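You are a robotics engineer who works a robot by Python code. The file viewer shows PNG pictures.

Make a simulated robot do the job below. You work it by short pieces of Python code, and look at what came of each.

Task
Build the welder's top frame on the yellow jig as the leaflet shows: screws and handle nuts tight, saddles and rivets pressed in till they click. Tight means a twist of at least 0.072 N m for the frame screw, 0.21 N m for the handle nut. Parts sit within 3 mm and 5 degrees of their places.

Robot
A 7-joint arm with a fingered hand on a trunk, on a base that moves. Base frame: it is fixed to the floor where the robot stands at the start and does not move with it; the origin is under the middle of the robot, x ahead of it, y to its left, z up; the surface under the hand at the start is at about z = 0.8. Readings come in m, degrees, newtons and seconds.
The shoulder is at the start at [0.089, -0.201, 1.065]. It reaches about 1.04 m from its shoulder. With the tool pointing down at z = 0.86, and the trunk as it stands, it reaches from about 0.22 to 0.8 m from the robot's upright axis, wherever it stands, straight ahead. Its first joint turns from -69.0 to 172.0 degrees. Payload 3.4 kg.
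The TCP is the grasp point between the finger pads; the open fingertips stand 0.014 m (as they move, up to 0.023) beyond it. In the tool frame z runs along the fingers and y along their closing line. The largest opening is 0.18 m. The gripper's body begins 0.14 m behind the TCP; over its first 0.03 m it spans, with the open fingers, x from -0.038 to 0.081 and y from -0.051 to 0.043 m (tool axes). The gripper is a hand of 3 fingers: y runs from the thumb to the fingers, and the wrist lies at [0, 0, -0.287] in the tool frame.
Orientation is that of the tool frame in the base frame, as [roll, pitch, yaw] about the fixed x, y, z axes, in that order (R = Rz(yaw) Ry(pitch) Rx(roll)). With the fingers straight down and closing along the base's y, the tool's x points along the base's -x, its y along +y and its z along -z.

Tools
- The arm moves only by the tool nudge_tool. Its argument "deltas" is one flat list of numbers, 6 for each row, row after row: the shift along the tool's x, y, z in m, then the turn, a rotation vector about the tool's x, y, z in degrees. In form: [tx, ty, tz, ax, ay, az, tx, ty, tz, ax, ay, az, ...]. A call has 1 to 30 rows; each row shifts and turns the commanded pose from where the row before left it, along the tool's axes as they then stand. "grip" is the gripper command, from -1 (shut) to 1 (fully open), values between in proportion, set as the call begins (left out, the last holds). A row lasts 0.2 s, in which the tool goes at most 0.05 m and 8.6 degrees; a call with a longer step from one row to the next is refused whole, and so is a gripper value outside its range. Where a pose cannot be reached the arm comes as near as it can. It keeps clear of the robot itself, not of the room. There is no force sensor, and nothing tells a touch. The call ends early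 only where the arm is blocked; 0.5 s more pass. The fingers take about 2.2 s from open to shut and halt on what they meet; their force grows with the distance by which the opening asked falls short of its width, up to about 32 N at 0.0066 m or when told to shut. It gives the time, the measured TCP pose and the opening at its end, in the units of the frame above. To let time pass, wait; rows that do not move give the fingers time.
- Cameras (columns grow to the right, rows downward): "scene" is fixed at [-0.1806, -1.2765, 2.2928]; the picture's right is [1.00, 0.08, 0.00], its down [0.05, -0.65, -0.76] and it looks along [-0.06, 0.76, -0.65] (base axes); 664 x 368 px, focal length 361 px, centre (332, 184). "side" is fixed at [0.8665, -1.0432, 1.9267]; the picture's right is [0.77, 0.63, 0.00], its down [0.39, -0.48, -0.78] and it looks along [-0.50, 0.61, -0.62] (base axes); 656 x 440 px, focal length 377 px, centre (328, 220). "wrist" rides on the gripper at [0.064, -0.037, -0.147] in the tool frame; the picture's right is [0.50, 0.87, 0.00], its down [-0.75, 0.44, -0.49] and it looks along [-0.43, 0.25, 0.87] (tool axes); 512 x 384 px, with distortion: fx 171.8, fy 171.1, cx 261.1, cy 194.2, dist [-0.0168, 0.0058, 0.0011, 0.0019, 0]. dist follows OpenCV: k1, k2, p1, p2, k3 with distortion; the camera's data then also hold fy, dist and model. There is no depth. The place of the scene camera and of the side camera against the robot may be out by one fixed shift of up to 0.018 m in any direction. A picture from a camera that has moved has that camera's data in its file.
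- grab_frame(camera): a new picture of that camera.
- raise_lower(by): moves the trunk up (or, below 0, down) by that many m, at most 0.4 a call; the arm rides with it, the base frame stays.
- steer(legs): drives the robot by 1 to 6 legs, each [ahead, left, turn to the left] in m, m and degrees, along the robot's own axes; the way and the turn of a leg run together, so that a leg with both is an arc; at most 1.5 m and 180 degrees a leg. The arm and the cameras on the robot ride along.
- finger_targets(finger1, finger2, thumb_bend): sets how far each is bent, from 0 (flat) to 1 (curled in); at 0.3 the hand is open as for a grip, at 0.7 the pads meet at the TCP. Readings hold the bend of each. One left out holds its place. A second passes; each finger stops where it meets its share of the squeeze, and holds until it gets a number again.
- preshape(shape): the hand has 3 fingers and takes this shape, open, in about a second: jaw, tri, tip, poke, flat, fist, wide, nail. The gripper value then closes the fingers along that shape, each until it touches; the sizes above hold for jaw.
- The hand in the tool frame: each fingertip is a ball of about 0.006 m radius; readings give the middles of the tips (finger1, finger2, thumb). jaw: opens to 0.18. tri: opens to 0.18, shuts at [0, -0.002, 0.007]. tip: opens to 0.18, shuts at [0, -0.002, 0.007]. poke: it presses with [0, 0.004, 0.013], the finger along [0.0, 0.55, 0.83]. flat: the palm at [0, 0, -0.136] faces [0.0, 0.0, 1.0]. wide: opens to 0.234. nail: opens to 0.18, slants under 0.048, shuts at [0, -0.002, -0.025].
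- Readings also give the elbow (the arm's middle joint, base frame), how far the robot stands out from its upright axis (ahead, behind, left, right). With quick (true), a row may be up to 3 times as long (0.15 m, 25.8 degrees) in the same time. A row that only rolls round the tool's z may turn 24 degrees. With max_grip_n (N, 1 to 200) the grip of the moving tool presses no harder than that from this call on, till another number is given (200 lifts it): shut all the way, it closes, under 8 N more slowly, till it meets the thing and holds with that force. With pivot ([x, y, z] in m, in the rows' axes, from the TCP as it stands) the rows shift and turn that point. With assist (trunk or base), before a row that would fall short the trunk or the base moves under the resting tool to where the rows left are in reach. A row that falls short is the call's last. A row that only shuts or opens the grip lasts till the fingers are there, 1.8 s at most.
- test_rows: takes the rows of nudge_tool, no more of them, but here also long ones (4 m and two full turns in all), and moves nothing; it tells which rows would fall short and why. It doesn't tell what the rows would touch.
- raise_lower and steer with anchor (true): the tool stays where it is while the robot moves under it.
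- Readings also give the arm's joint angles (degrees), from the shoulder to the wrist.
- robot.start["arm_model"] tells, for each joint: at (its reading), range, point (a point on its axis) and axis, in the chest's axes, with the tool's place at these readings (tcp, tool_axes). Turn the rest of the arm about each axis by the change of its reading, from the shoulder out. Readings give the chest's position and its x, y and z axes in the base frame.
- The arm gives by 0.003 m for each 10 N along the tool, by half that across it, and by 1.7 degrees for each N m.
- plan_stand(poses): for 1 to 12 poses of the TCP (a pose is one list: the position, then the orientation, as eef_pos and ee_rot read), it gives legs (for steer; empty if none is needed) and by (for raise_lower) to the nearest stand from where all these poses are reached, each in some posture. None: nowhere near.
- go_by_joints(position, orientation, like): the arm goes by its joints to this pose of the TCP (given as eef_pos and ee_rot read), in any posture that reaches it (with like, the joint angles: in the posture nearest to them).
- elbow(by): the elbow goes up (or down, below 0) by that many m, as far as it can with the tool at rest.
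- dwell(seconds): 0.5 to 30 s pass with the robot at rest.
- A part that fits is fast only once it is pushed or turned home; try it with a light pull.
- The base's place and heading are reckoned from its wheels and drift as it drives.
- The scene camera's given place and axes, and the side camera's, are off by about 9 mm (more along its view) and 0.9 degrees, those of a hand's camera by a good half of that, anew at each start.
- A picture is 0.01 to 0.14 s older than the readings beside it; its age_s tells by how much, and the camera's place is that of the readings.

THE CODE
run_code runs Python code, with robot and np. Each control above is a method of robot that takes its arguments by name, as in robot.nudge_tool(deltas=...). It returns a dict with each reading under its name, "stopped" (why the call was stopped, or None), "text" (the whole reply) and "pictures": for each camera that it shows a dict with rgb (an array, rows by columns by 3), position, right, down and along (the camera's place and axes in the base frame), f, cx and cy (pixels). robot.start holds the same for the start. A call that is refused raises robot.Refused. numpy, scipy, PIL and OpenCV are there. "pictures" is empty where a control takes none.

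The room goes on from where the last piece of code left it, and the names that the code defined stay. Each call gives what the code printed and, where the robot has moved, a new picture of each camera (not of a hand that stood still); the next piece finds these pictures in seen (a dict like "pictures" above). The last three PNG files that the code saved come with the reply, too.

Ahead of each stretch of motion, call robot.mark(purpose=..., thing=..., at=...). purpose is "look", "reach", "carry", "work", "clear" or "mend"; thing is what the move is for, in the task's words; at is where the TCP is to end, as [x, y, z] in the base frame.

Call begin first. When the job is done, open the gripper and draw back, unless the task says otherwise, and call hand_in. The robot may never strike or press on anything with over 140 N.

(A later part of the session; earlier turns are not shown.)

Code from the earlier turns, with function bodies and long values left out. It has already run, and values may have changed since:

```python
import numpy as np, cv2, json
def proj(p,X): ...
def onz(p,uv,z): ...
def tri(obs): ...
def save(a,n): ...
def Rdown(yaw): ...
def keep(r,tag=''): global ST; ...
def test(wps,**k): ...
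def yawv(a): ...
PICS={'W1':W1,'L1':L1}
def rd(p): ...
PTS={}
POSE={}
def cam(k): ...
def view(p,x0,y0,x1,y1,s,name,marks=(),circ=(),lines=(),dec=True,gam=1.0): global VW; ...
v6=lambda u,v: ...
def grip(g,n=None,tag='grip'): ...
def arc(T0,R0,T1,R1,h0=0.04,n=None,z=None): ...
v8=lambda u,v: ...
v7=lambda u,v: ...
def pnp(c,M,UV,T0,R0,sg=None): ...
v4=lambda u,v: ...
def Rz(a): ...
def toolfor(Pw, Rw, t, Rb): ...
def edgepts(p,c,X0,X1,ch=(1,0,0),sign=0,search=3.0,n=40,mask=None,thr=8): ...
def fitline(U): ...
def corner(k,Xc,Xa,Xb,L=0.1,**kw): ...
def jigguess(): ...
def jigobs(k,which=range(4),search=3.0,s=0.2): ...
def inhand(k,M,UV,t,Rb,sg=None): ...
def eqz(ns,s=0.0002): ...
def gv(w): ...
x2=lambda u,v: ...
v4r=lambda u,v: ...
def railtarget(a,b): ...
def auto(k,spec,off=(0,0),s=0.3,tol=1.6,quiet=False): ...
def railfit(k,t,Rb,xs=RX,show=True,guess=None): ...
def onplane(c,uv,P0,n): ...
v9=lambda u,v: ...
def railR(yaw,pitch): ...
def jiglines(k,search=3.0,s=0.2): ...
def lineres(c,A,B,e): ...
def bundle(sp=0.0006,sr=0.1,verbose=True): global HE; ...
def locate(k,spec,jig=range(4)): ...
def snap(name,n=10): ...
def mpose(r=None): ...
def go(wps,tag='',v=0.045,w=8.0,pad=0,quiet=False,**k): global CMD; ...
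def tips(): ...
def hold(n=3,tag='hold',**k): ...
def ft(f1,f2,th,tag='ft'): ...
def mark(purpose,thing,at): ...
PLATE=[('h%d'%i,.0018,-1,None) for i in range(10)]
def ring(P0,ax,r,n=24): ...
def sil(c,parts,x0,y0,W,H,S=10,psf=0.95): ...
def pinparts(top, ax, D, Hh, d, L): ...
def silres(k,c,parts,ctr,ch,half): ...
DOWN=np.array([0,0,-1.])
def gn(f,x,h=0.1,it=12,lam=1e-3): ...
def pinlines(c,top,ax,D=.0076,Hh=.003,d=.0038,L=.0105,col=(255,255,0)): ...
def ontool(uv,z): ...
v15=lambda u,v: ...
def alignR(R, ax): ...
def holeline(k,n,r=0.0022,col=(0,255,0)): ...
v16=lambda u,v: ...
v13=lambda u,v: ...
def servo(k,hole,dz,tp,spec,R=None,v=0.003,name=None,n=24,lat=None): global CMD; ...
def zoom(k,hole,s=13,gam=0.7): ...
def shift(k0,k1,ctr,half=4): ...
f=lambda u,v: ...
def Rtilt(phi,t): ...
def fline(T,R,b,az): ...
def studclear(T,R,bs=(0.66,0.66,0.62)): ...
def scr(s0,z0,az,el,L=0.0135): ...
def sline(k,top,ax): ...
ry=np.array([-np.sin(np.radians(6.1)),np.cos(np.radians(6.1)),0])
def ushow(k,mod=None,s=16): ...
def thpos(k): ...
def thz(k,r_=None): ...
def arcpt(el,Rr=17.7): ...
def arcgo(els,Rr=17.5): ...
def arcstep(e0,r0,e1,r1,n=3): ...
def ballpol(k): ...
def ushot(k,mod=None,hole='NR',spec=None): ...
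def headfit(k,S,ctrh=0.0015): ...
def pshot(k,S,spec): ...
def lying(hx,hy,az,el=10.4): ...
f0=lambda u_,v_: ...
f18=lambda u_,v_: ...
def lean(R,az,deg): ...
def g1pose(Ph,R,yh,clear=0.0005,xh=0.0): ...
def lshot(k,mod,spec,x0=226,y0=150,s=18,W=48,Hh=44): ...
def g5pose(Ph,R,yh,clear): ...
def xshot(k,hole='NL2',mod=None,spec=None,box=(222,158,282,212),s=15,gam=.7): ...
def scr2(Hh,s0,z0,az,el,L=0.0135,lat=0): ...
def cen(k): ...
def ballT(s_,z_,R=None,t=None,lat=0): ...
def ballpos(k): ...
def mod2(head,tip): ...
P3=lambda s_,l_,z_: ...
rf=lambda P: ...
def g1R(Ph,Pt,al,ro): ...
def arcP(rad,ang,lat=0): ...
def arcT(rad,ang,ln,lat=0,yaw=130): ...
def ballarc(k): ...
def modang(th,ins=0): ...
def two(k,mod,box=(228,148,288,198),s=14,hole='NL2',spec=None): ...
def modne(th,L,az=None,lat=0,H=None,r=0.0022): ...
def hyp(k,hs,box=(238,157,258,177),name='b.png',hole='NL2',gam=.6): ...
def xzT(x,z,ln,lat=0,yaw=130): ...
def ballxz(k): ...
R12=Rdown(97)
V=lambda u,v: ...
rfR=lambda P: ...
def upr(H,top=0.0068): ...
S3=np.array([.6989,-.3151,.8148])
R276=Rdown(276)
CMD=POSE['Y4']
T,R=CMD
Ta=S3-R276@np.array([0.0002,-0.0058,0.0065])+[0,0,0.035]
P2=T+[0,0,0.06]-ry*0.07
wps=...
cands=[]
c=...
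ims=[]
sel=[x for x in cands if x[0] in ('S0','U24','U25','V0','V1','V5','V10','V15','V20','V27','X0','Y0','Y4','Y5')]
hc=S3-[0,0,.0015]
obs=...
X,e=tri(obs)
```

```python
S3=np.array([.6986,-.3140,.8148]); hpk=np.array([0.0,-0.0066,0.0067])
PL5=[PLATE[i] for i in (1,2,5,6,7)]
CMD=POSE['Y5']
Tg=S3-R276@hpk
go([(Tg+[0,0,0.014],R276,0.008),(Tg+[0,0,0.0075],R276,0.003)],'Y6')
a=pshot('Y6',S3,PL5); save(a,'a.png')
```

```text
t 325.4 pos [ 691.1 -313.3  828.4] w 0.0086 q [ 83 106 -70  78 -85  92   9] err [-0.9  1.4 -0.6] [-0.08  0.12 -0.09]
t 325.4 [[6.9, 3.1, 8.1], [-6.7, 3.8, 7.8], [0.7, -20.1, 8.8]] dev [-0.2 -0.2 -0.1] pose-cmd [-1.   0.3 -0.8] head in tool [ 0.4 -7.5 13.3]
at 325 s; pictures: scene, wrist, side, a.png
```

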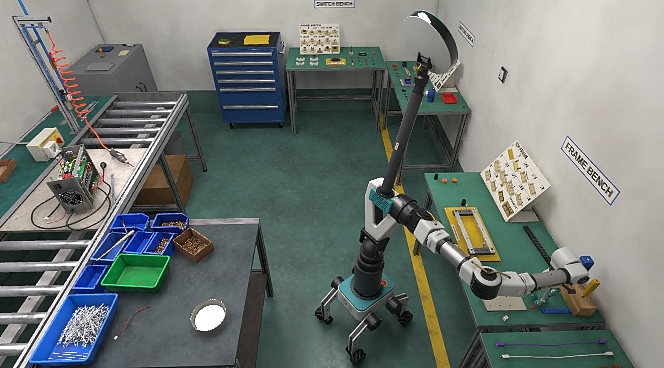

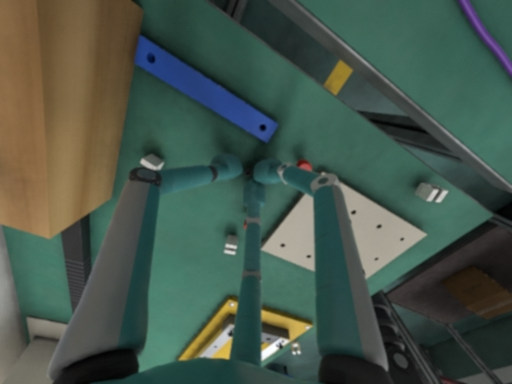

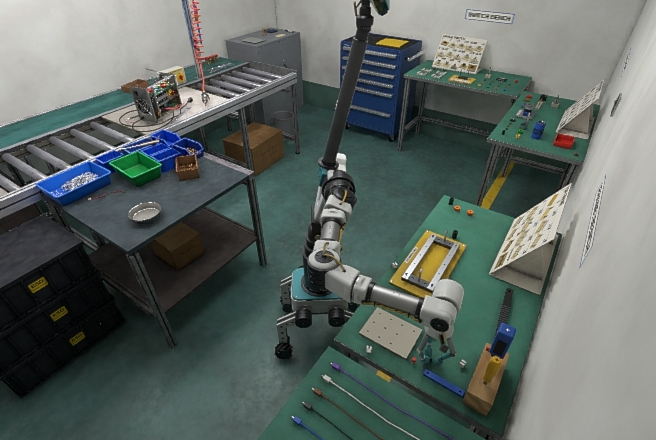

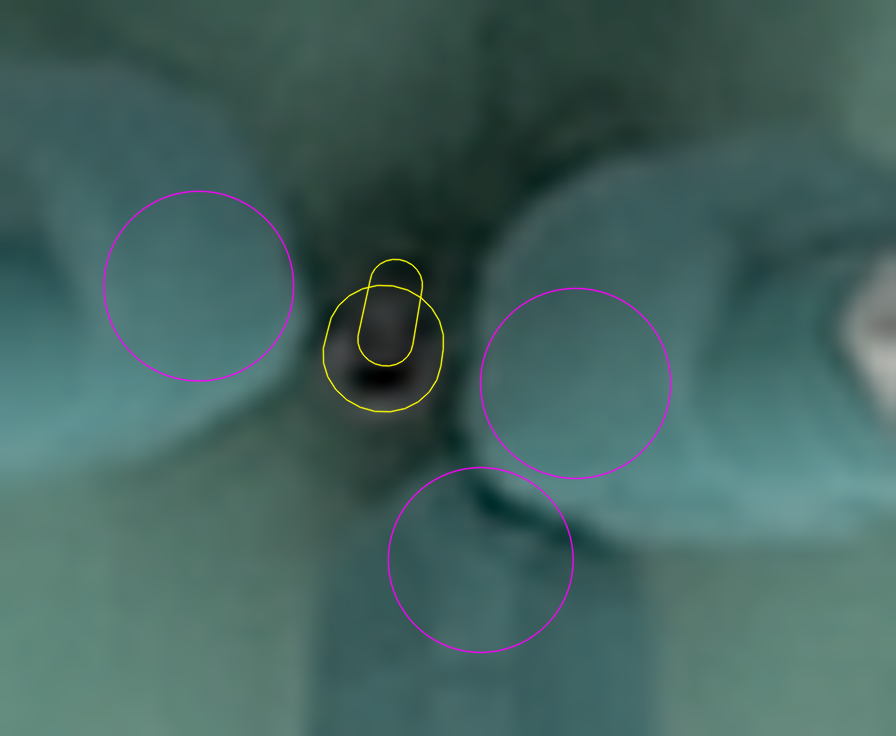

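```python
CMD=POSE['Y6']
Tg=S3-R276@np.array([0.0,-0.0058,0.0066])
go([(Tg,R276,0.0025)],'Y7')
a=pshot('Y7',S3,PL5); save(np.hstack([a,view(PICS['Y7'],224,150,280,196,16,None,gam=.5)]),'a.png')
```

```text
t 326.3 pos [ 691.9 -314.4  821.8] w 0.0086 q [ 83 106 -70  78 -85  91   9] err [-0.9  0.2  0.4] [-0.08  0.12 -0.09]
t 326.3 [[6.9, 3.1, 8.1], [-6.7, 3.8, 7.8], [0.7, -20.1, 8.8]] dev [-0.1 -0.3 -0.1] pose-cmd [-0.8 -0.4  0.3] head in tool [-0.3 -6.6  6.8]
at 326 s; pictures: scene, wrist, side, a.png
```

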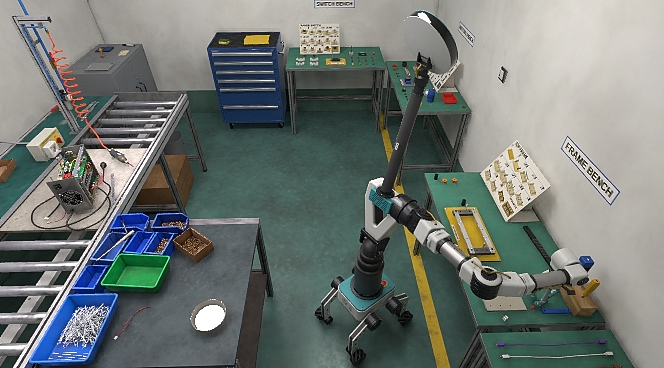

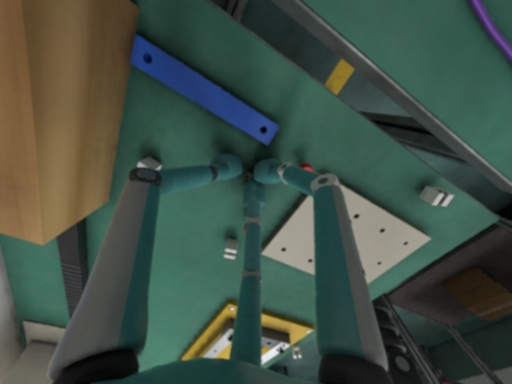

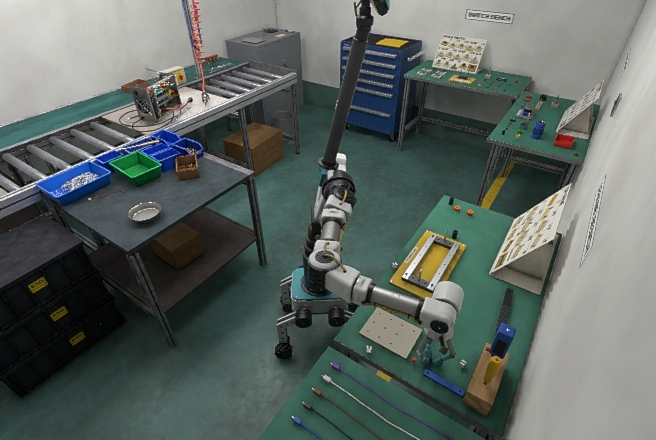

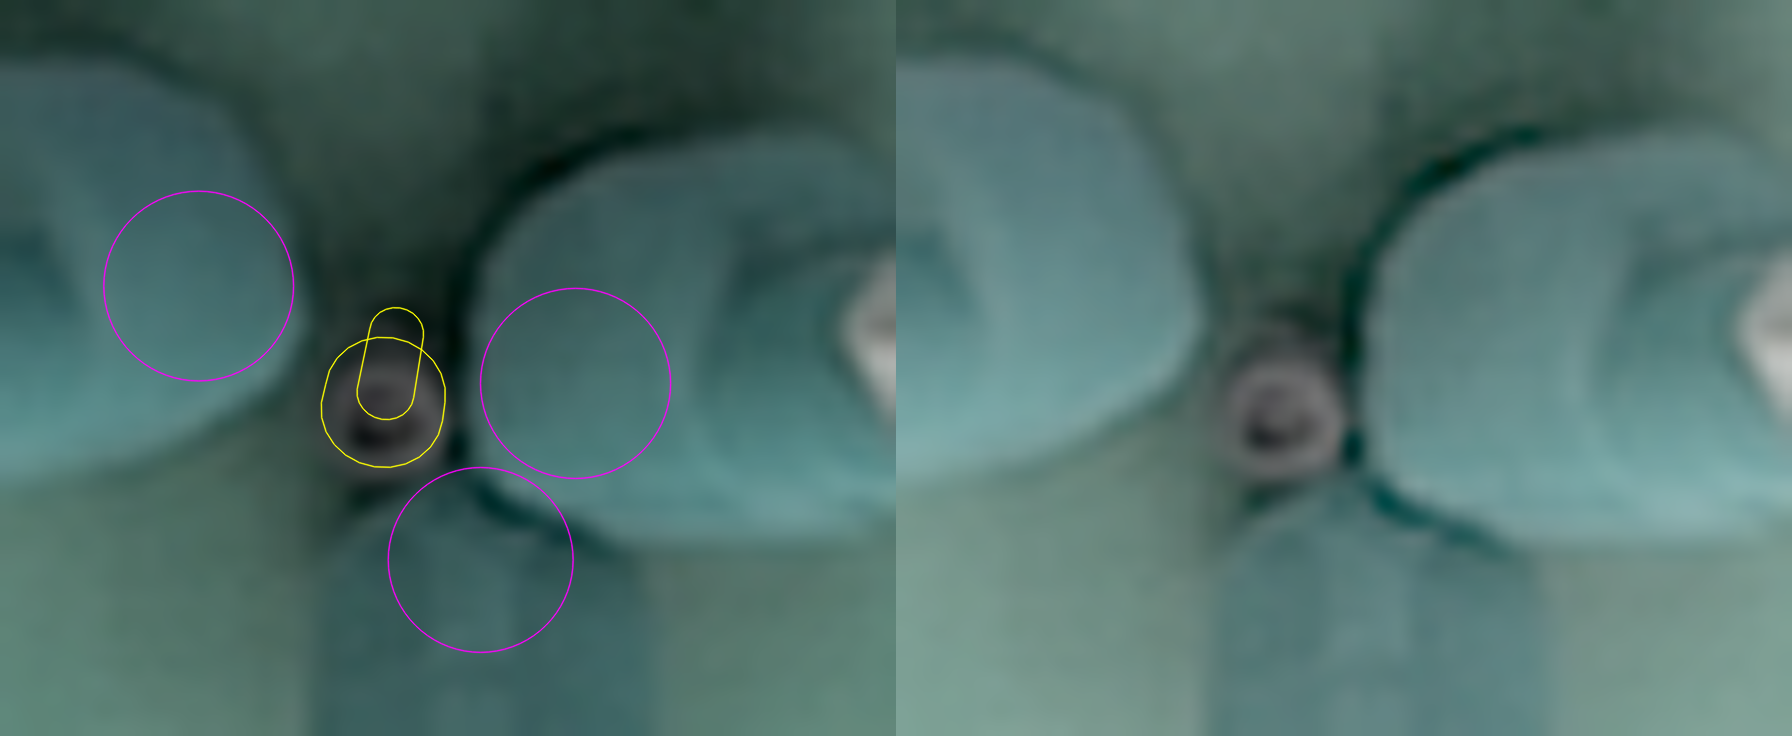

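```python
CMD=POSE['Y7']
Tg=S3-R276@np.array([0.3,-4.5,6.5])*1e-3
go([(Tg,R276,0.0012)],'Y8',pad=1)
a=pshot('Y8',S3,PL5); save(np.hstack([a,view(PICS['Y8'],224,150,280,196,16,None,gam=.5)]),'a.png')
```

```text
t 327.0 pos [ 695.5 -314.1  820.8] w 0.0086 q [ 82 106 -70  77 -85  91   9] err [ 1.4  0.1 -0.5] [-0.08  0.12 -0.09]
t 327.0 [[6.9, 3.1, 8.1], [-6.7, 3.8, 7.8], [0.7, -20.1, 8.8]] dev [-0.6  0.2  0.2] pose-cmd [ 0.8  0.1 -0.5] head in tool [ 0.3 -3.7  5.9]
at 327 s; pictures: scene, wrist, side, a.png
```

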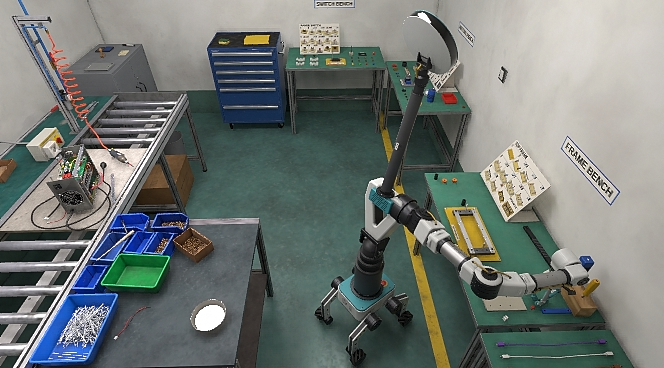

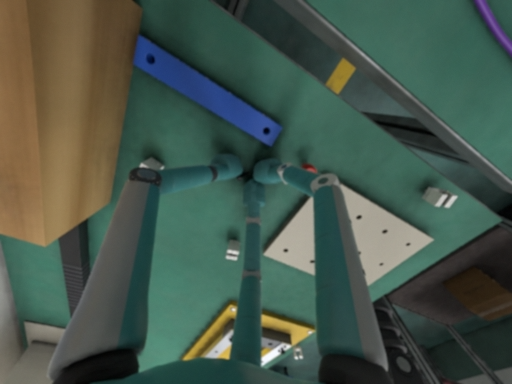

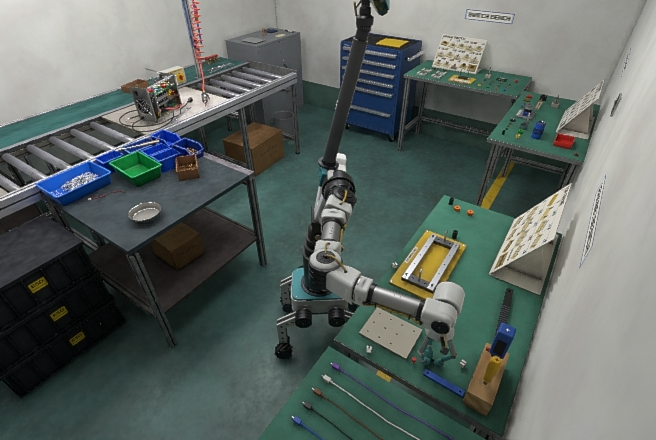

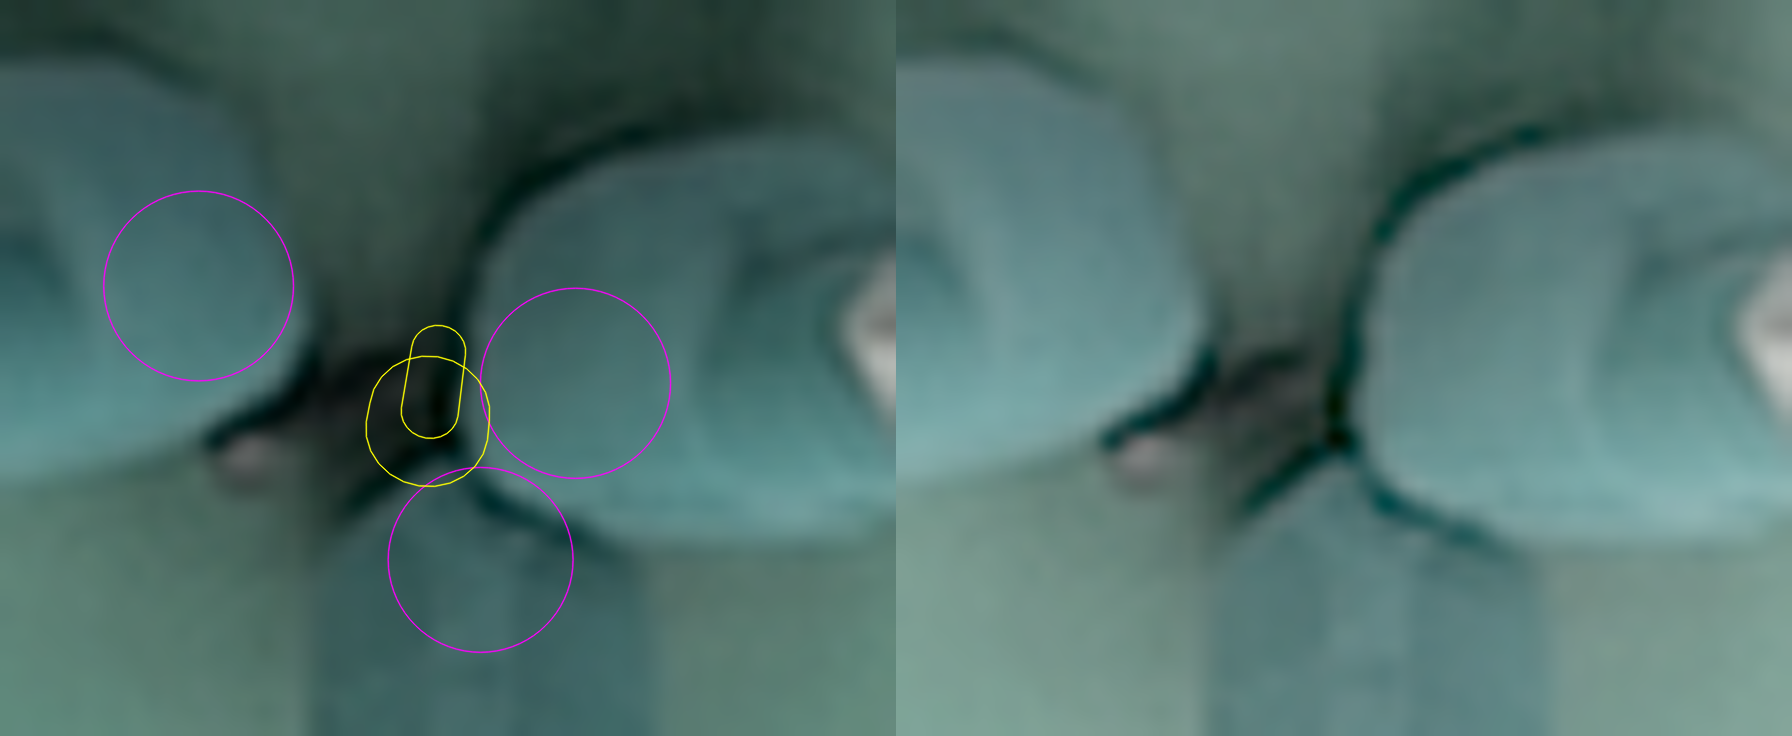

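```python
ks=[k for k in PICS if k[0] in 'VX']
for k in ks:
    p=PICS[k]; T,R=(POSE[k] if k in POSE else rd(p)); print(k,p['rd']['time'],np.round(T*1e3,1),np.round(np.degrees(np.arctan2(R[1,0],R[0,0]))),np.round(np.array(p['rd']['fingertips'])*1e3,1).tolist(),p['rd']['gripper_width']) if 17<=int(k[1:])<=27 and k[0]=='V' or k[0]=='X' and int(k[1:])<8 else None
ims=[]
for k in ['V22','V23','V24','V25','V26','V27','X0','X1','X2','X3','X4','X5']:
    if k in PICS:
        a=view(PICS[k],215,160,285,230,6,None,gam=.65); cv2.putText(a,k,(5,25),0,.8,(255,255,255),2); ims.append(a)
while len(ims)%4: ims.append(ims[0]*0)
save(np.vstack([np.hstack(ims[i:i+4]) for i in range(0,len(ims),4)]),'a.png')
```

```text
V17 214.4 [ 739.8 -175.9  825.1] -96.0 [[12.7, 6.7, -25.8], [-13.0, 8.7, -24.9], [0.2, -16.1, -24.9]] 0.0184
V18 223.7 [ 742.2 -179.5  829.4] -6.0 [[9.0, 5.5, 7.0], [-9.5, 4.9, 7.3], [-0.1, -19.8, 8.0]] 0.0124
V19 226.2 [ 742.1 -178.2  815.7] -6.0 [[8.0, 5.2, 6.7], [-7.9, 3.0, 6.5], [-0.1, -19.8, 8.0]] 0.0111
V20 229.5 [ 741.8 -178.2  816.3] -6.0 [[8.4, 3.1, 6.7], [-7.8, 3.6, 7.5], [0.4, -6.2, 6.1]] 0.0001
V21 231.4 [ 741.8 -178.2  842. ] -6.0 [[8.3, 5.2, 8.3], [-8.6, 5.8, 8.0], [-0.5, -2.7, 6.3]] 0.0001
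V22 234.8 [ 738.2 -175.6  851.5] -156.0 [[83.2, 48.2, 7.6], [-82.3, 48.6, 6.7], [0.2, -96.5, 7.0]] 0.1777
V23 238.8 [ 741.7 -178.2  790.3] -156.0 [[15.8, 9.2, -24.0], [-14.5, 9.8, -24.1], [0.2, -17.1, -24.6]] 0.0212
V24 239.8 [ 741.4 -178.1  782.6] -156.0 [[15.8, 9.2, -24.0], [-14.5, 9.8, -24.1], [0.2, -17.1, -24.6]] 0.0212
V25 240.5 [ 742.3 -179.   782.8] -156.0 [[15.8, 9.2, -24.0], [-15.6, 9.4, -24.1], [0.2, -17.1, -24.6]] 0.0218
V26 242.4 [ 741.4 -177.6  782. ] -155.0 [[6.2, 4.1, -24.8], [-8.1, 5.0, -25.1], [0.5, -9.0, -26.5]] 0.0044
V27 244.0 [ 741.3 -178.5  821.2] -155.0 [[6.3, 3.2, -25.1], [-8.0, 4.0, -25.1], [-0.2, -8.1, -24.7]] 0.0046
X0 248.7 [412.1 213.4 834.9] -24.0 [[5.8, 3.7, -24.3], [-6.4, 4.3, -25.4], [-0.5, -7.8, -25.4]] 0.0047
X1 250.1 [413.8 211.4 813.8] -24.0 [[5.8, 3.7, -24.3], [-6.4, 4.3, -25.4], [-0.5, -7.8, -25.4]] 0.0046
X2 250.5 [414.1 211.8 813.2] -24.0 [[5.9, 4.2, -26.0], [-6.4, 4.3, -25.4], [-0.5, -7.8, -25.4]] 0.0048
X3 251.8 [413.3 211.6 812.8] -24.0 [[8.5, 4.8, -25.8], [-9.8, 6.1, -25.6], [0.0, -11.3, -26.1]] 0.0115
X4 253.0 [416.1 212.4 814.7] -24.0 [[10.1, 6.3, -26.3], [-11.1, 6.4, -25.5], [0.3, -12.1, -25.2]] 0.0119
X5 254.9 [413.9 212.1 833.8] -24.0 [[13.4, 8.5, -23.9], [-14.5, 8.1, -24.6], [0.1, -15.9, -24.7]] 0.0196
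X6 262.6 [417.6 211.9 851.2] 96.0 [[18.2, 11.2, 8.1], [-19.0, 11.3, 6.5], [-0.1, -21.3, 8.3]] 0.0287
X7 265.1 [420.8 212.9 843.2] 96.0 [[18.2, 11.2, 8.1], [-19.0, 11.3, 6.5], [-0.3, -21.9, 8.3]] 0.0299
at 327 s; pictures: a.png
```

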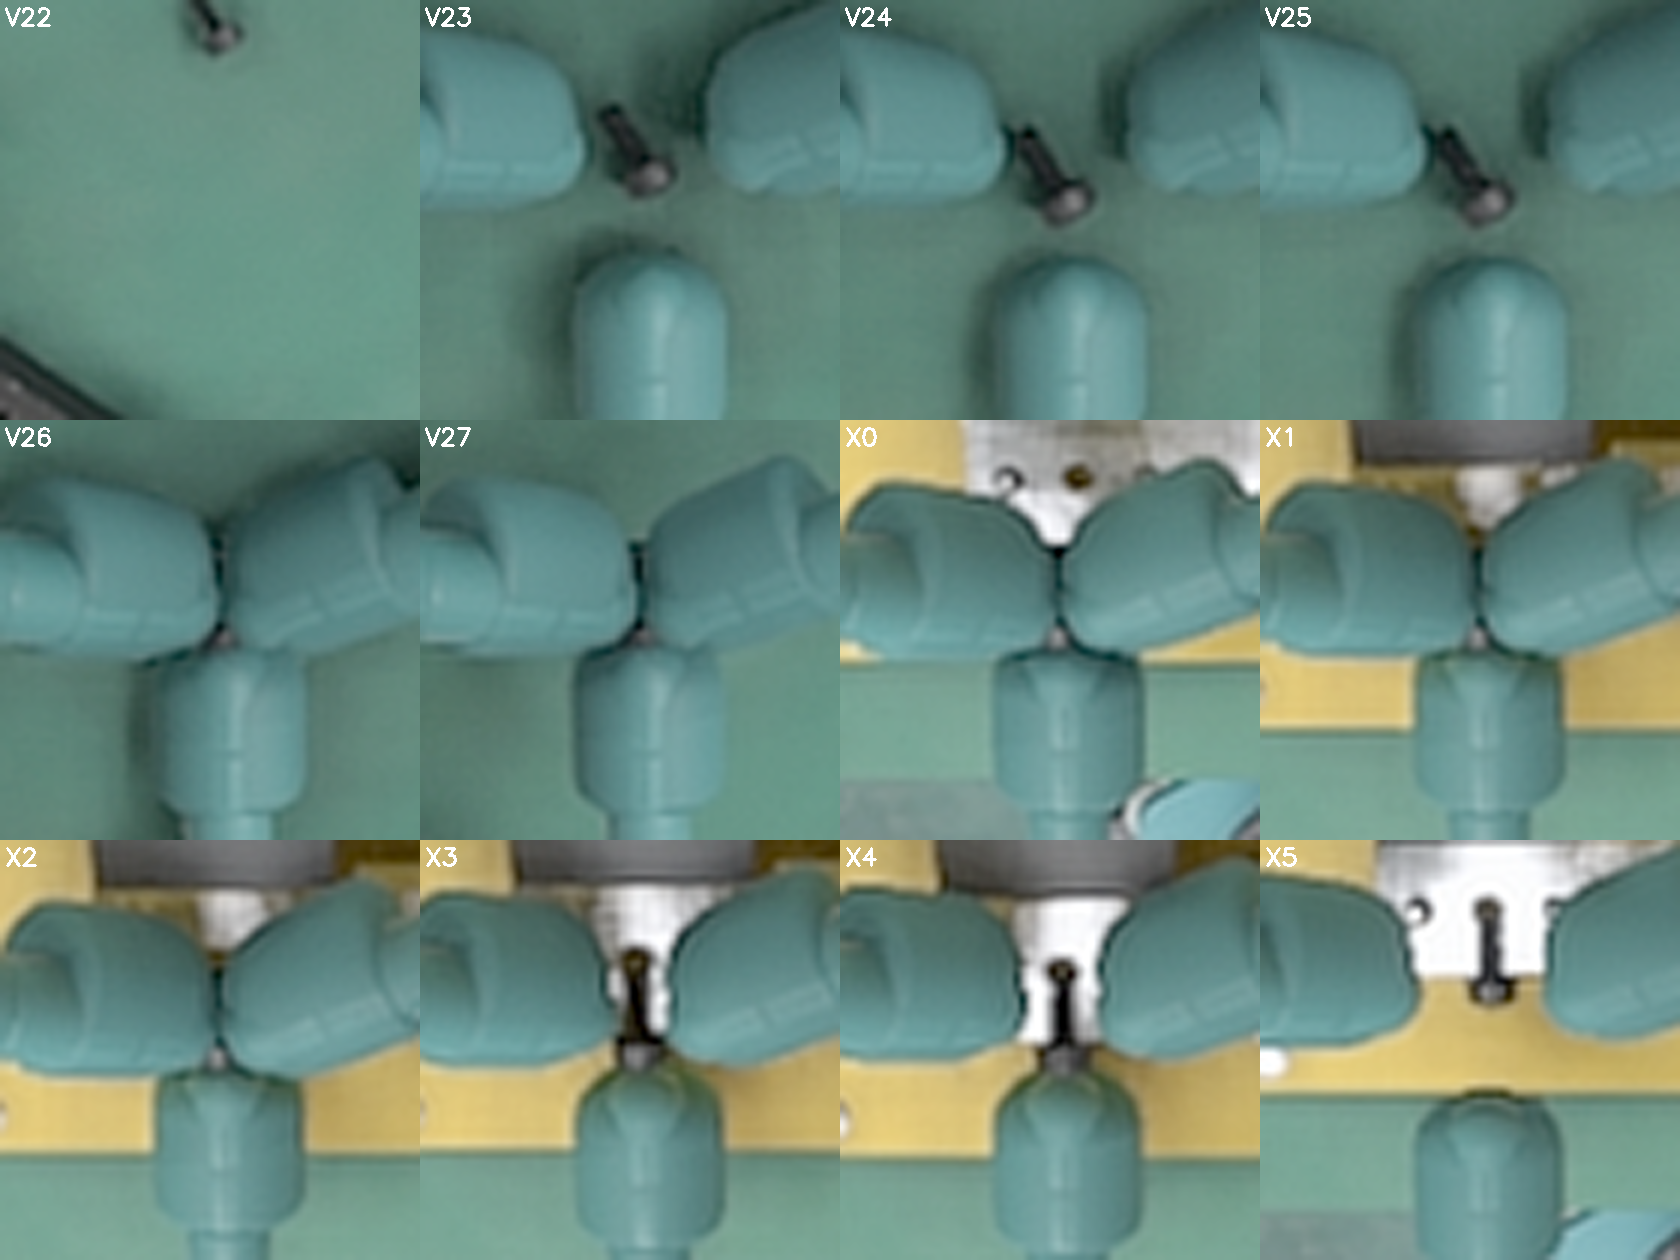

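```python
c=cam('Y8'); V=lambda u,v:np.array([224+(u+.5)/16-.5,150+(v+.5)/16-.5])
ZB3=0.8013
h_=onz(c,V(262,440),ZB3+.0038); t_=onz(c,V(425,372),ZB3+.0018); print(np.round(h_*1e3,1),np.round(t_*1e3,1),np.degrees(np.arctan2(*(t_-h_)[1::-1])))
CMD=POSE['Y8']; T,R=CMD
Ra=Rdown(212); Ta=np.r_[(h_*0.8+t_*0.2)[:2],0.8580]
mark('mend','frame screw',Ta)
go([(T+[0,0,0.012],R276,0.006),(Ta,Ra,0.01,8.4)],'Y9')
snap('Y9',32); locate('Y9',PLATE)
view(PICS['Y9'],224,135,284,185,16,'a.png',lines=sline('Y9',*mod2(h_,t_)),gam=.6)
```

```text
[ 705.2 -303.3  805.1] [ 698.8 -312.9  803.1] -123.73128538021949
t 330.0 pos [ 702.9 -305.2  858.7] w 0.0085 q [ 80 104 -62  75 -87  97  73] err [-1.   0.   0.7] [ 0.1  -0.16 -0.19]
h0 [-0.4 -0.7] ; h1 [-0.4 -0.6] ; h3 [-0.3 -0.8] ; h4 [-0.5 -0.7] ; h5 [-0.5 -0.6] ; h6 [-0.3 -0.8] ; h7 [-0.3 -0.8] ; h8 [-0.4 -0.8] ; h9 [-0.6 -0.7] ; 
JcLf-JcRf:67 JcRf-JcRn:60 
HE [ 0.95  9.27 -4.96] [ 0.249 -0.258  0.03 ] cost 456.1 2136 ('B', [-0.1, 6.5, 0.2], [0.04, -0.08, 0.11])
Y9 n 9 rms 0.08 d [0.1 0.8 0.5] [0.09 0.02 0.06] sd [0.2 0.2 0.4] [] lines [[-0.1, -0.2], [-0.1, -0.0]]
at 330 s; pictures: scene, wrist, side, a.png
```

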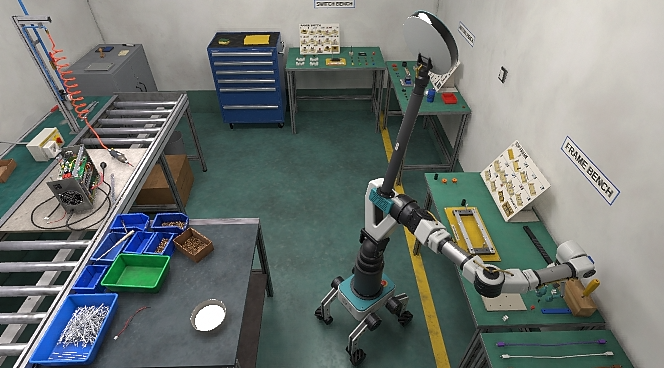

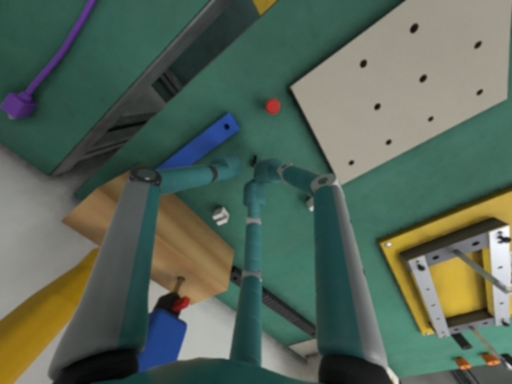

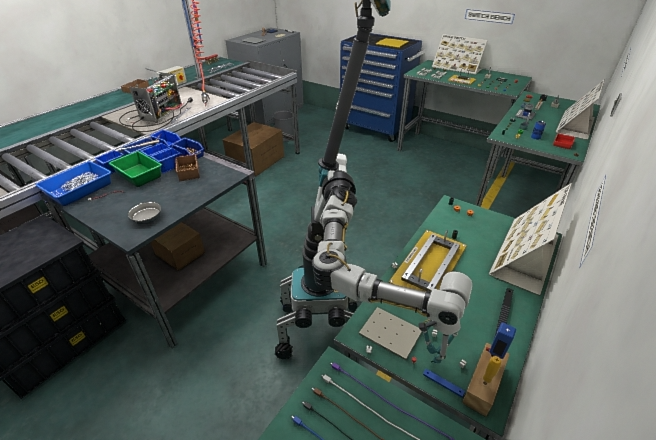

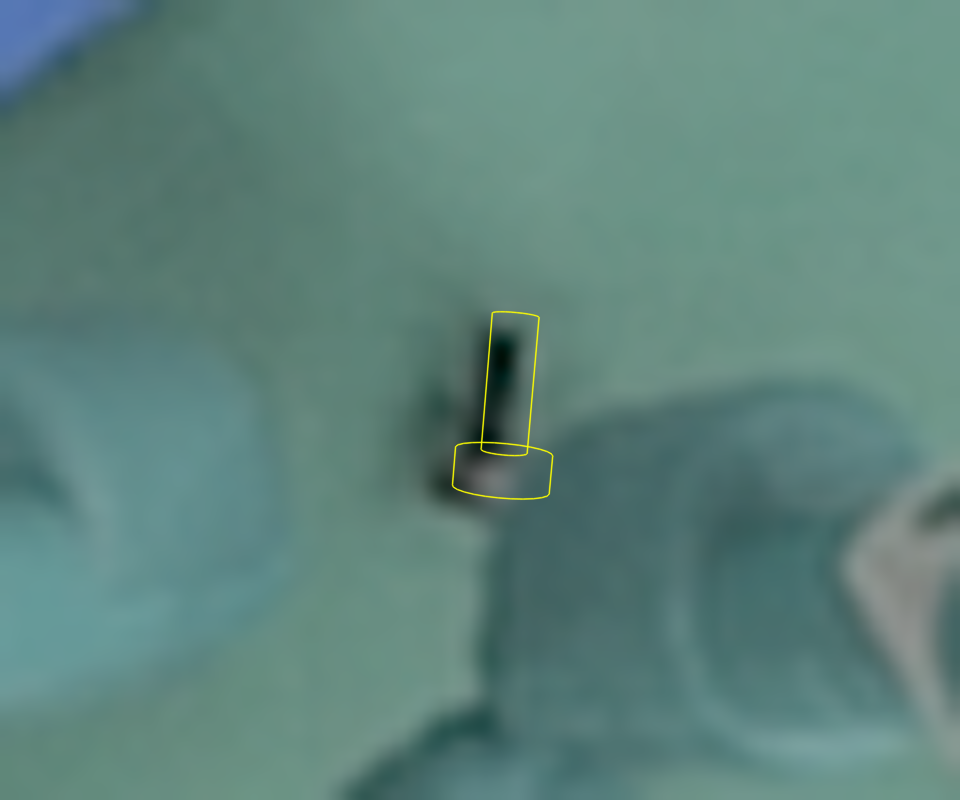

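```python
c=cam('Y9'); V=lambda u,v:np.array([224+(u+.5)/16-.5,135+(v+.5)/16-.5])
h_=onz(c,V(482,482),ZB3+.0038); t_=onz(c,V(498,328),ZB3+.0018); azt=np.degrees(np.arctan2(*(t_-h_)[1::-1]))%360; print(np.round(h_*1e3,1),np.round(t_*1e3,1),azt)
print('V25 head in tool',np.round(ontool((215+228.5/6-.5,160+205.5/6-.5),-0.0222)*1e3,1),'V26',np.round(ontool((215+222.5/6-.5,160+220.5/6-.5),-0.0225)*1e3,1),'tip',np.round(ontool((215+220.5/6-.5,160+118.5/6-.5),-0.0205)*1e3,1))
print('X3 head',np.round(ontool((215+218.5/6-.5,160+215.5/6-.5),-0.021)*1e3,1),'tip',np.round(ontool((215+217.5/6-.5,160+135.5/6-.5),-0.0195)*1e3,1))
r=keep(robot.preshape(shape='nail'),'nail'); print(r['time'],tips())
Rn=Rdown(azt-30); hn=np.array([-0.0012,0.0007,-0.0225])
Tg=h_-Rn@hn; print(np.round(Tg*1e3,1))
CMD=POSE['Y9']
go([(np.r_[Tg[:2],0.838],Rn,0.003)],'Y10',grip=gv(0.0215),max_grip_n=8)
print(tips())
```

```text
[ 707.  -303.2  805.1] [ 700.2 -312.8  803.1] 235.05301140918718
V25 head in tool [ -1.5   1.5 -22.2] V26 [ -4.    1.8 -22.5] tip [  9.3  -5.8 -20.5]
X3 head [ -4.3   1.3 -21. ] tip [  6.3  -4.7 -19.5]
330.9 [[82.7, 47.8, 6.8], [-82.0, 47.9, 8.4], [-0.6, -95.8, 7.9]]
[ 706.2 -304.3  782.6]
t 333.1 pos [ 705.  -305.5  837.7] w 0.0265 q [ 79 104 -64  75 -86  94  80] err [-1.2 -1.2 -0.3] [0.09 0.06 0.06]
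[[18.4, 10.3, -24.7], [-16.7, 10.8, -25.1], [-0.4, -19.8, -24.1]]
at 333 s; pictures: scene, wrist, side
```

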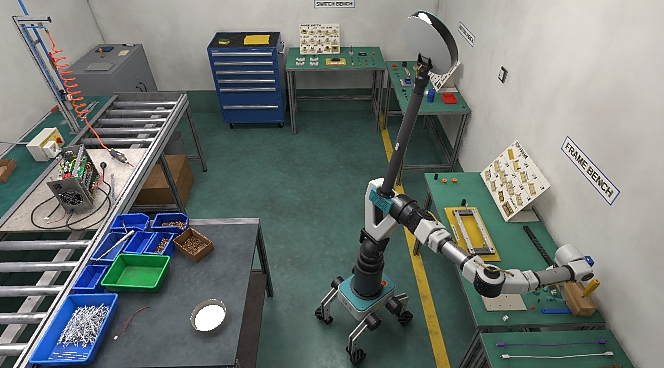

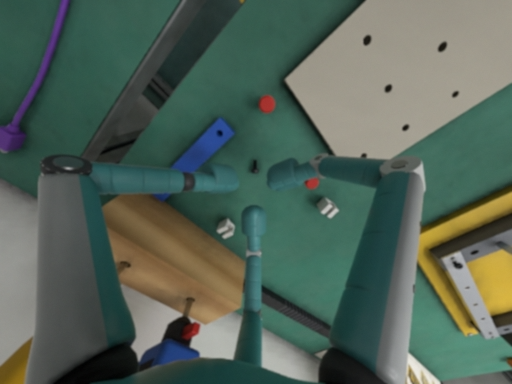

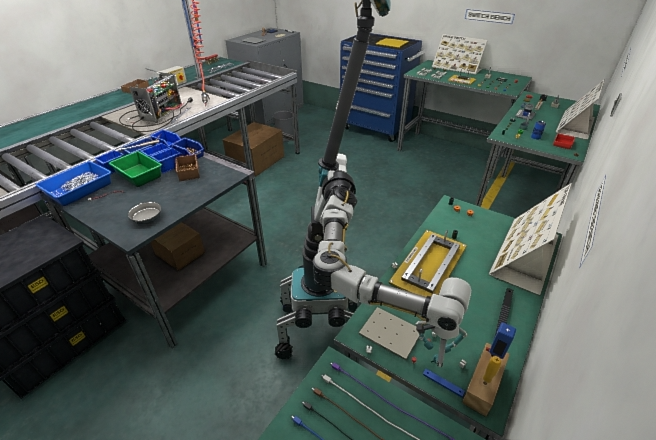

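```python
hn=np.array([-0.0024,0.0014,-0.0225]); Tg=h_-Rn@hn
go([(Tg+[0,0,0.016],Rn,0.014),(Tg+[0,0,0.0045],Rn,0.005)],'Y11')
PL6=[PLATE[i] for i in (0,1,3,4,5,6,7,8,9)]
a=lshot('Y11',mod2(h_,t_),PL6,x0=220,y0=160,s=12,W=70,Hh=70); save(a,'a.png')
T,R=POSE['Y11']; print(np.round(T*1e3,1),np.round(R.T@(h_-T)*1e3,1))
```

```text
t 334.8 pos [ 704.4 -305.8  787.5] w 0.0216 q [ 80 104 -72  76 -84  86  80] err [-1.1 -0.4  0.4] [ 0.13 -0.03  0.06]
t 334.8 [[14.8, 8.4, -25.3], [-14.7, 7.8, -24.8], [-0.1, -17.7, -24.6]] dev [0.3 0.2 0.3] pose-cmd [-0.4 -1.   0.7]
[ 705.  -306.4  787.8] [ -3.2   2.1 -17.3]
at 335 s; pictures: scene, wrist, side, a.png
```

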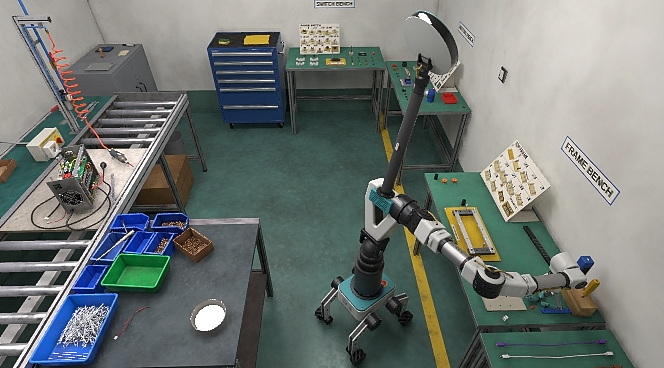

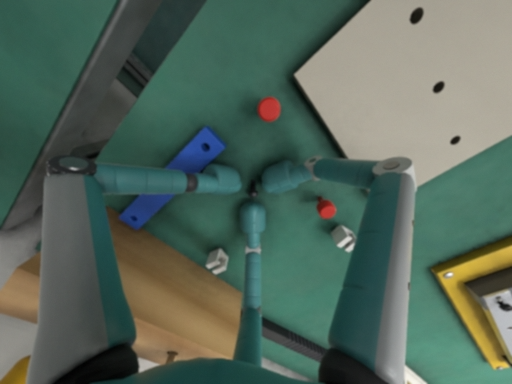

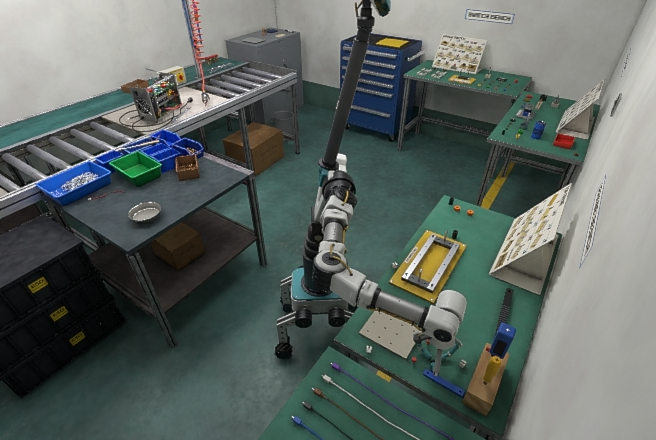

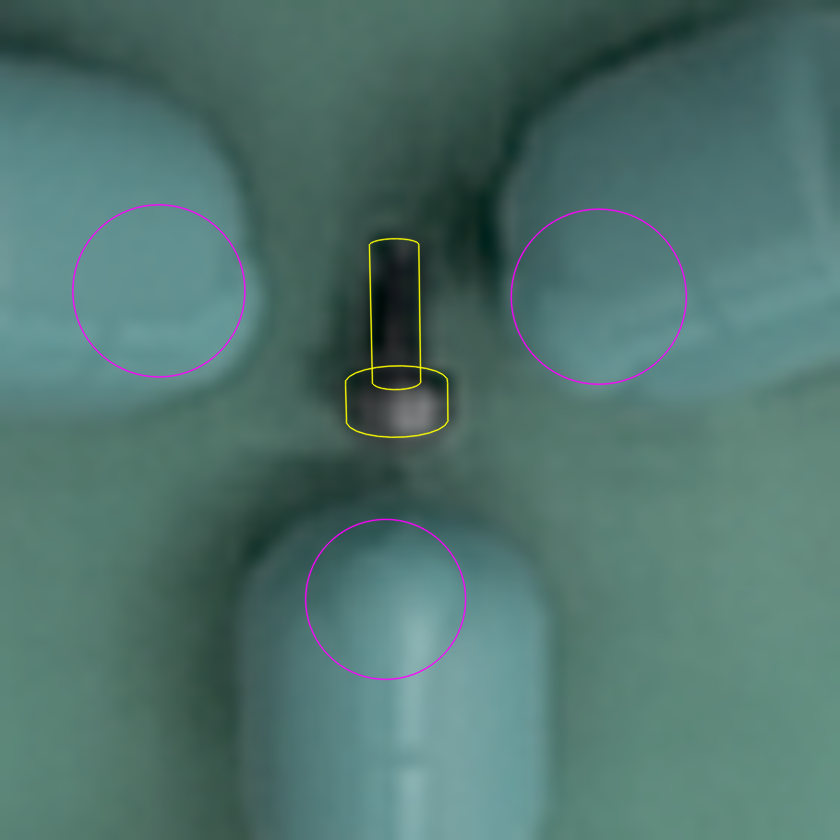

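```python
CMD=POSE['Y11']
Tg=h_-Rn@np.array([-0.0027,0.0015,-0.0225]); Tg[2]=0.7822
go([(Tg,Rn,0.0025)],'Y12')
grip(-1,5)
a=lshot('Y12',None,PL6,x0=220,y0=160,s=10,W=70,Hh=70); print(np.round(POSE['Y12'][0]*1e3,1))
save(a,'a.png')
```

```text
t 335.7 pos [ 706.6 -305.5  781.7] w 0.0217 q [ 79 104 -73  76 -83  85  80] err [ 1.4  0.2 -0.5] [0.09 0.06 0.06]
t 337.0 stop None pos [0.7032, -0.3121, 0.7825] rot [179.9, -0.1, -155.0] w 0.0045 q [79.3, 103.9, -72.8, 76.0, -83.3, 85.3, 79.6] base [-0.0471, -0.0225, 42.2]
  tips [[0.0066, 0.0035, -0.0258], [-0.0082, 0.004, -0.0253], [0.0005, -0.0077, -0.0263]] err [-2.  -6.4  0.3]
t 337.0 [[6.6, 3.5, -25.8], [-8.2, 4.0, -25.3], [0.5, -7.7, -26.3]] dev [ 0.8  0.3 -0. ] pose-cmd [0.5 0.3 0.1]
[ 705.7 -305.3  782.3]
at 337 s; pictures: scene, wrist, side, a.png
```

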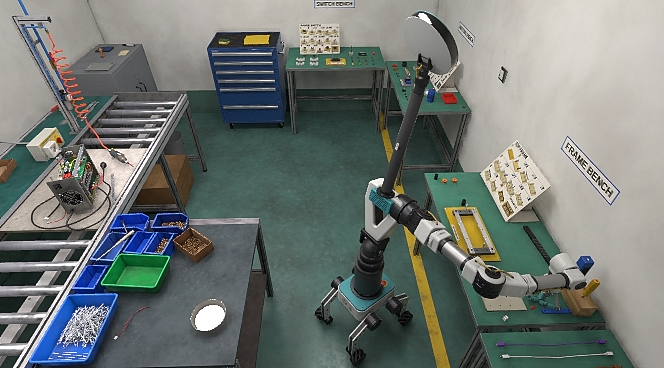

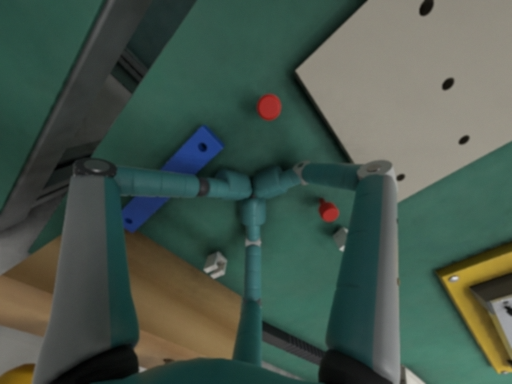

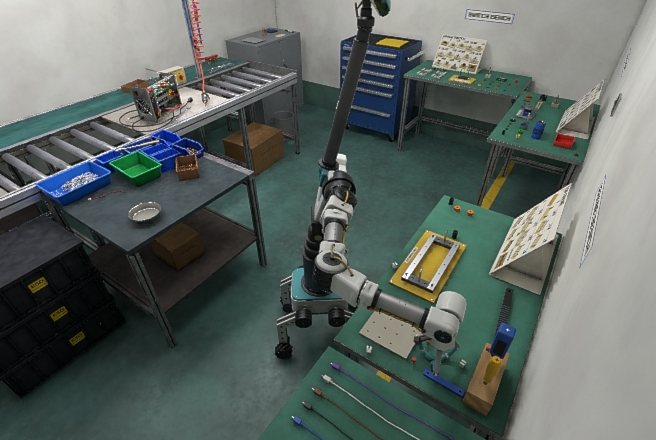

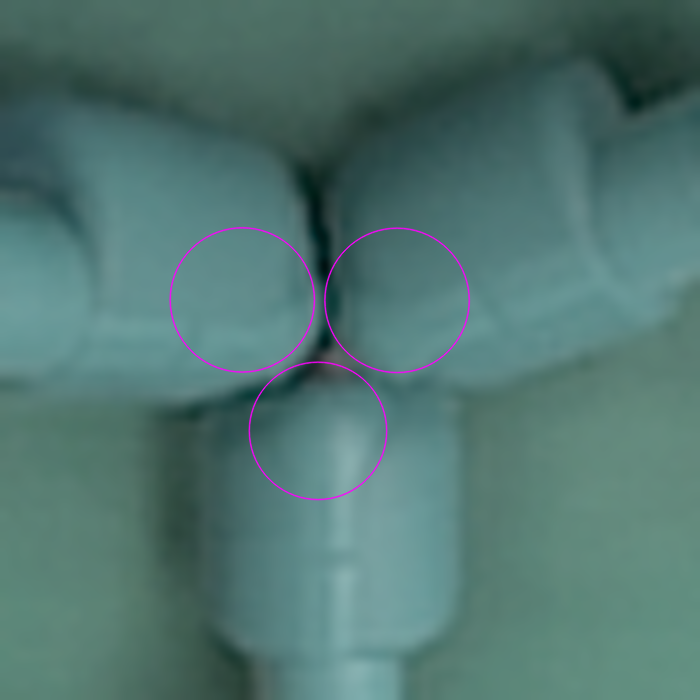

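```python
CMD=POSE['Y12']; T,R=CMD
mark('carry','frame screw',PTS['FL']+[0,0,-0.018])
go([(T+[0,0,0.008],Rn,0.004),(T+[0,0,0.040],Rn,0.008)],'Y13')
a=lshot('Y13',None,PL6,x0=220,y0=140,s=10,W=70,Hh=85); save(a,'a.png')
```

```text
t 338.7 pos [ 704.7 -303.3  821. ] w 0.0041 q [ 80 104 -67  76 -85  91  80] err [-0.9  2.  -1.3] [ 0.13 -0.04  0.06]
t 338.7 [[6.3, 4.2, -25.6], [-6.8, 3.5, -24.7], [-0.2, -6.7, -26.3]] dev [ 0.1 -0.9  0.1] pose-cmd [-0.3  0.7 -0.9]
at 339 s; pictures: scene, wrist, side, a.png
```

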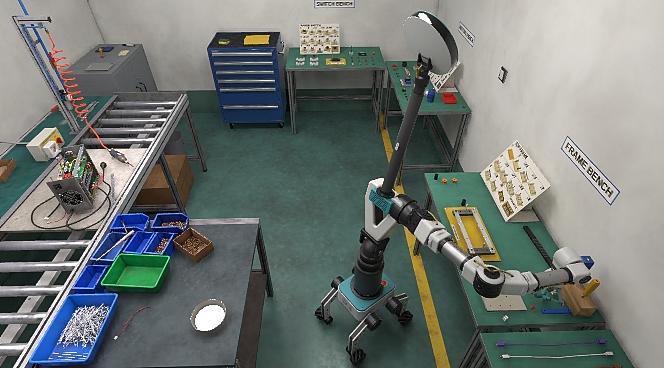

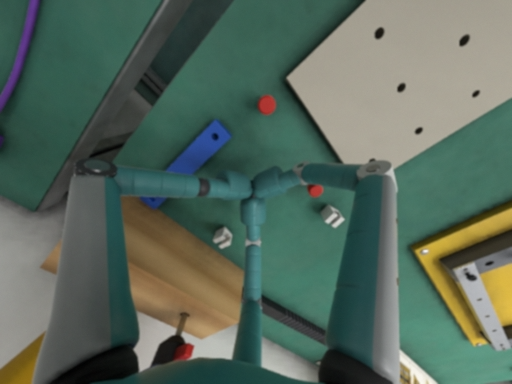

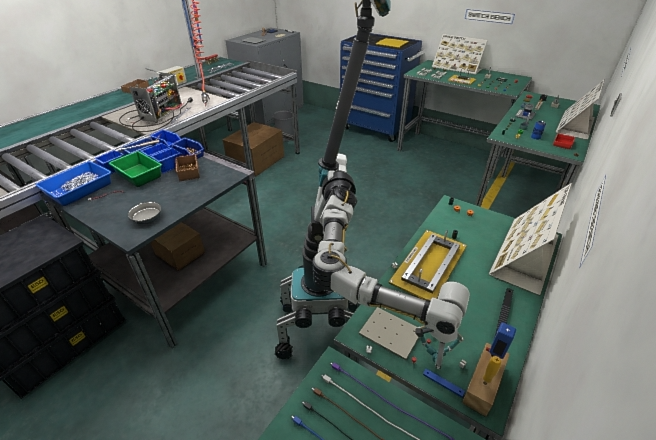

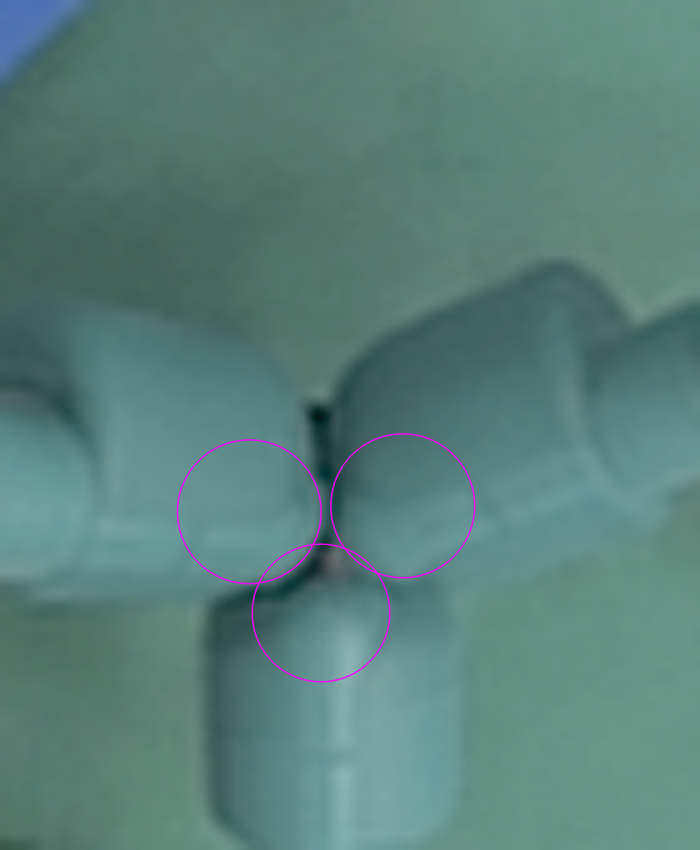

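```python
print('tip',np.round(ontool((220+320.5/10-.5,140+400.5/10-.5),-0.0205)*1e3,1), 'X0',np.round(ontool((215+217.5/6-.5,160+125.5/6-.5),-0.0205)*1e3,1))
HF=PTS['FL'].copy(); g_=np.array([0.866,-0.5,0])
Rn2=Rdown(282); hn2=g_*0.0075+[-0.0004,-0.0007,-0.0187]
Tg=HF-Rn2@hn2; print(np.round(Tg*1e3,1))
CMD=POSE['Y13']; T,R=CMD
Ta=Tg+[0,0,0.030]
wps=[(T+[-0.015,0.04,0.03],Rdown(210),0.025),(Ta+[0.035,-0.07,0.012],Rdown(274),0.042),(Ta+[0.008,-0.012,0.004],Rn2,0.03),(Ta,Rn2,0.012)]
test(wps)
go(wps,'Y14')
snap('Y14',32); c=cam('Y14')
view(PICS['Y14'],0,0,512,384,3,'b.png',marks=[(proj(c,PTS[n]),(255,0,0)) for n in ('Fr','Fm','Fl','Nr2','Nm2','Nl2','FR','FL','NL2')])
```

```text
tip [  9.2  -5.4 -20.5] X0 [  8.1  -5.6 -20.5]
[519.8 231.4 811.6]
19 rows: every row is in reach
fingertips at the last pose, as now bent (base frame): [[0.52, 0.219, 0.865], [0.517, 0.232, 0.863], [0.529, 0.227, 0.864]]
t 342.8 pos [521.6 232.7 838.3] w 0.0042 q [ 96  47 -71  94 -94 104  76] err [ 1.7  1.3 -3.4] [-0.29  0.05 -0.19]
at 343 s; pictures: scene, wrist, side, b.png
```

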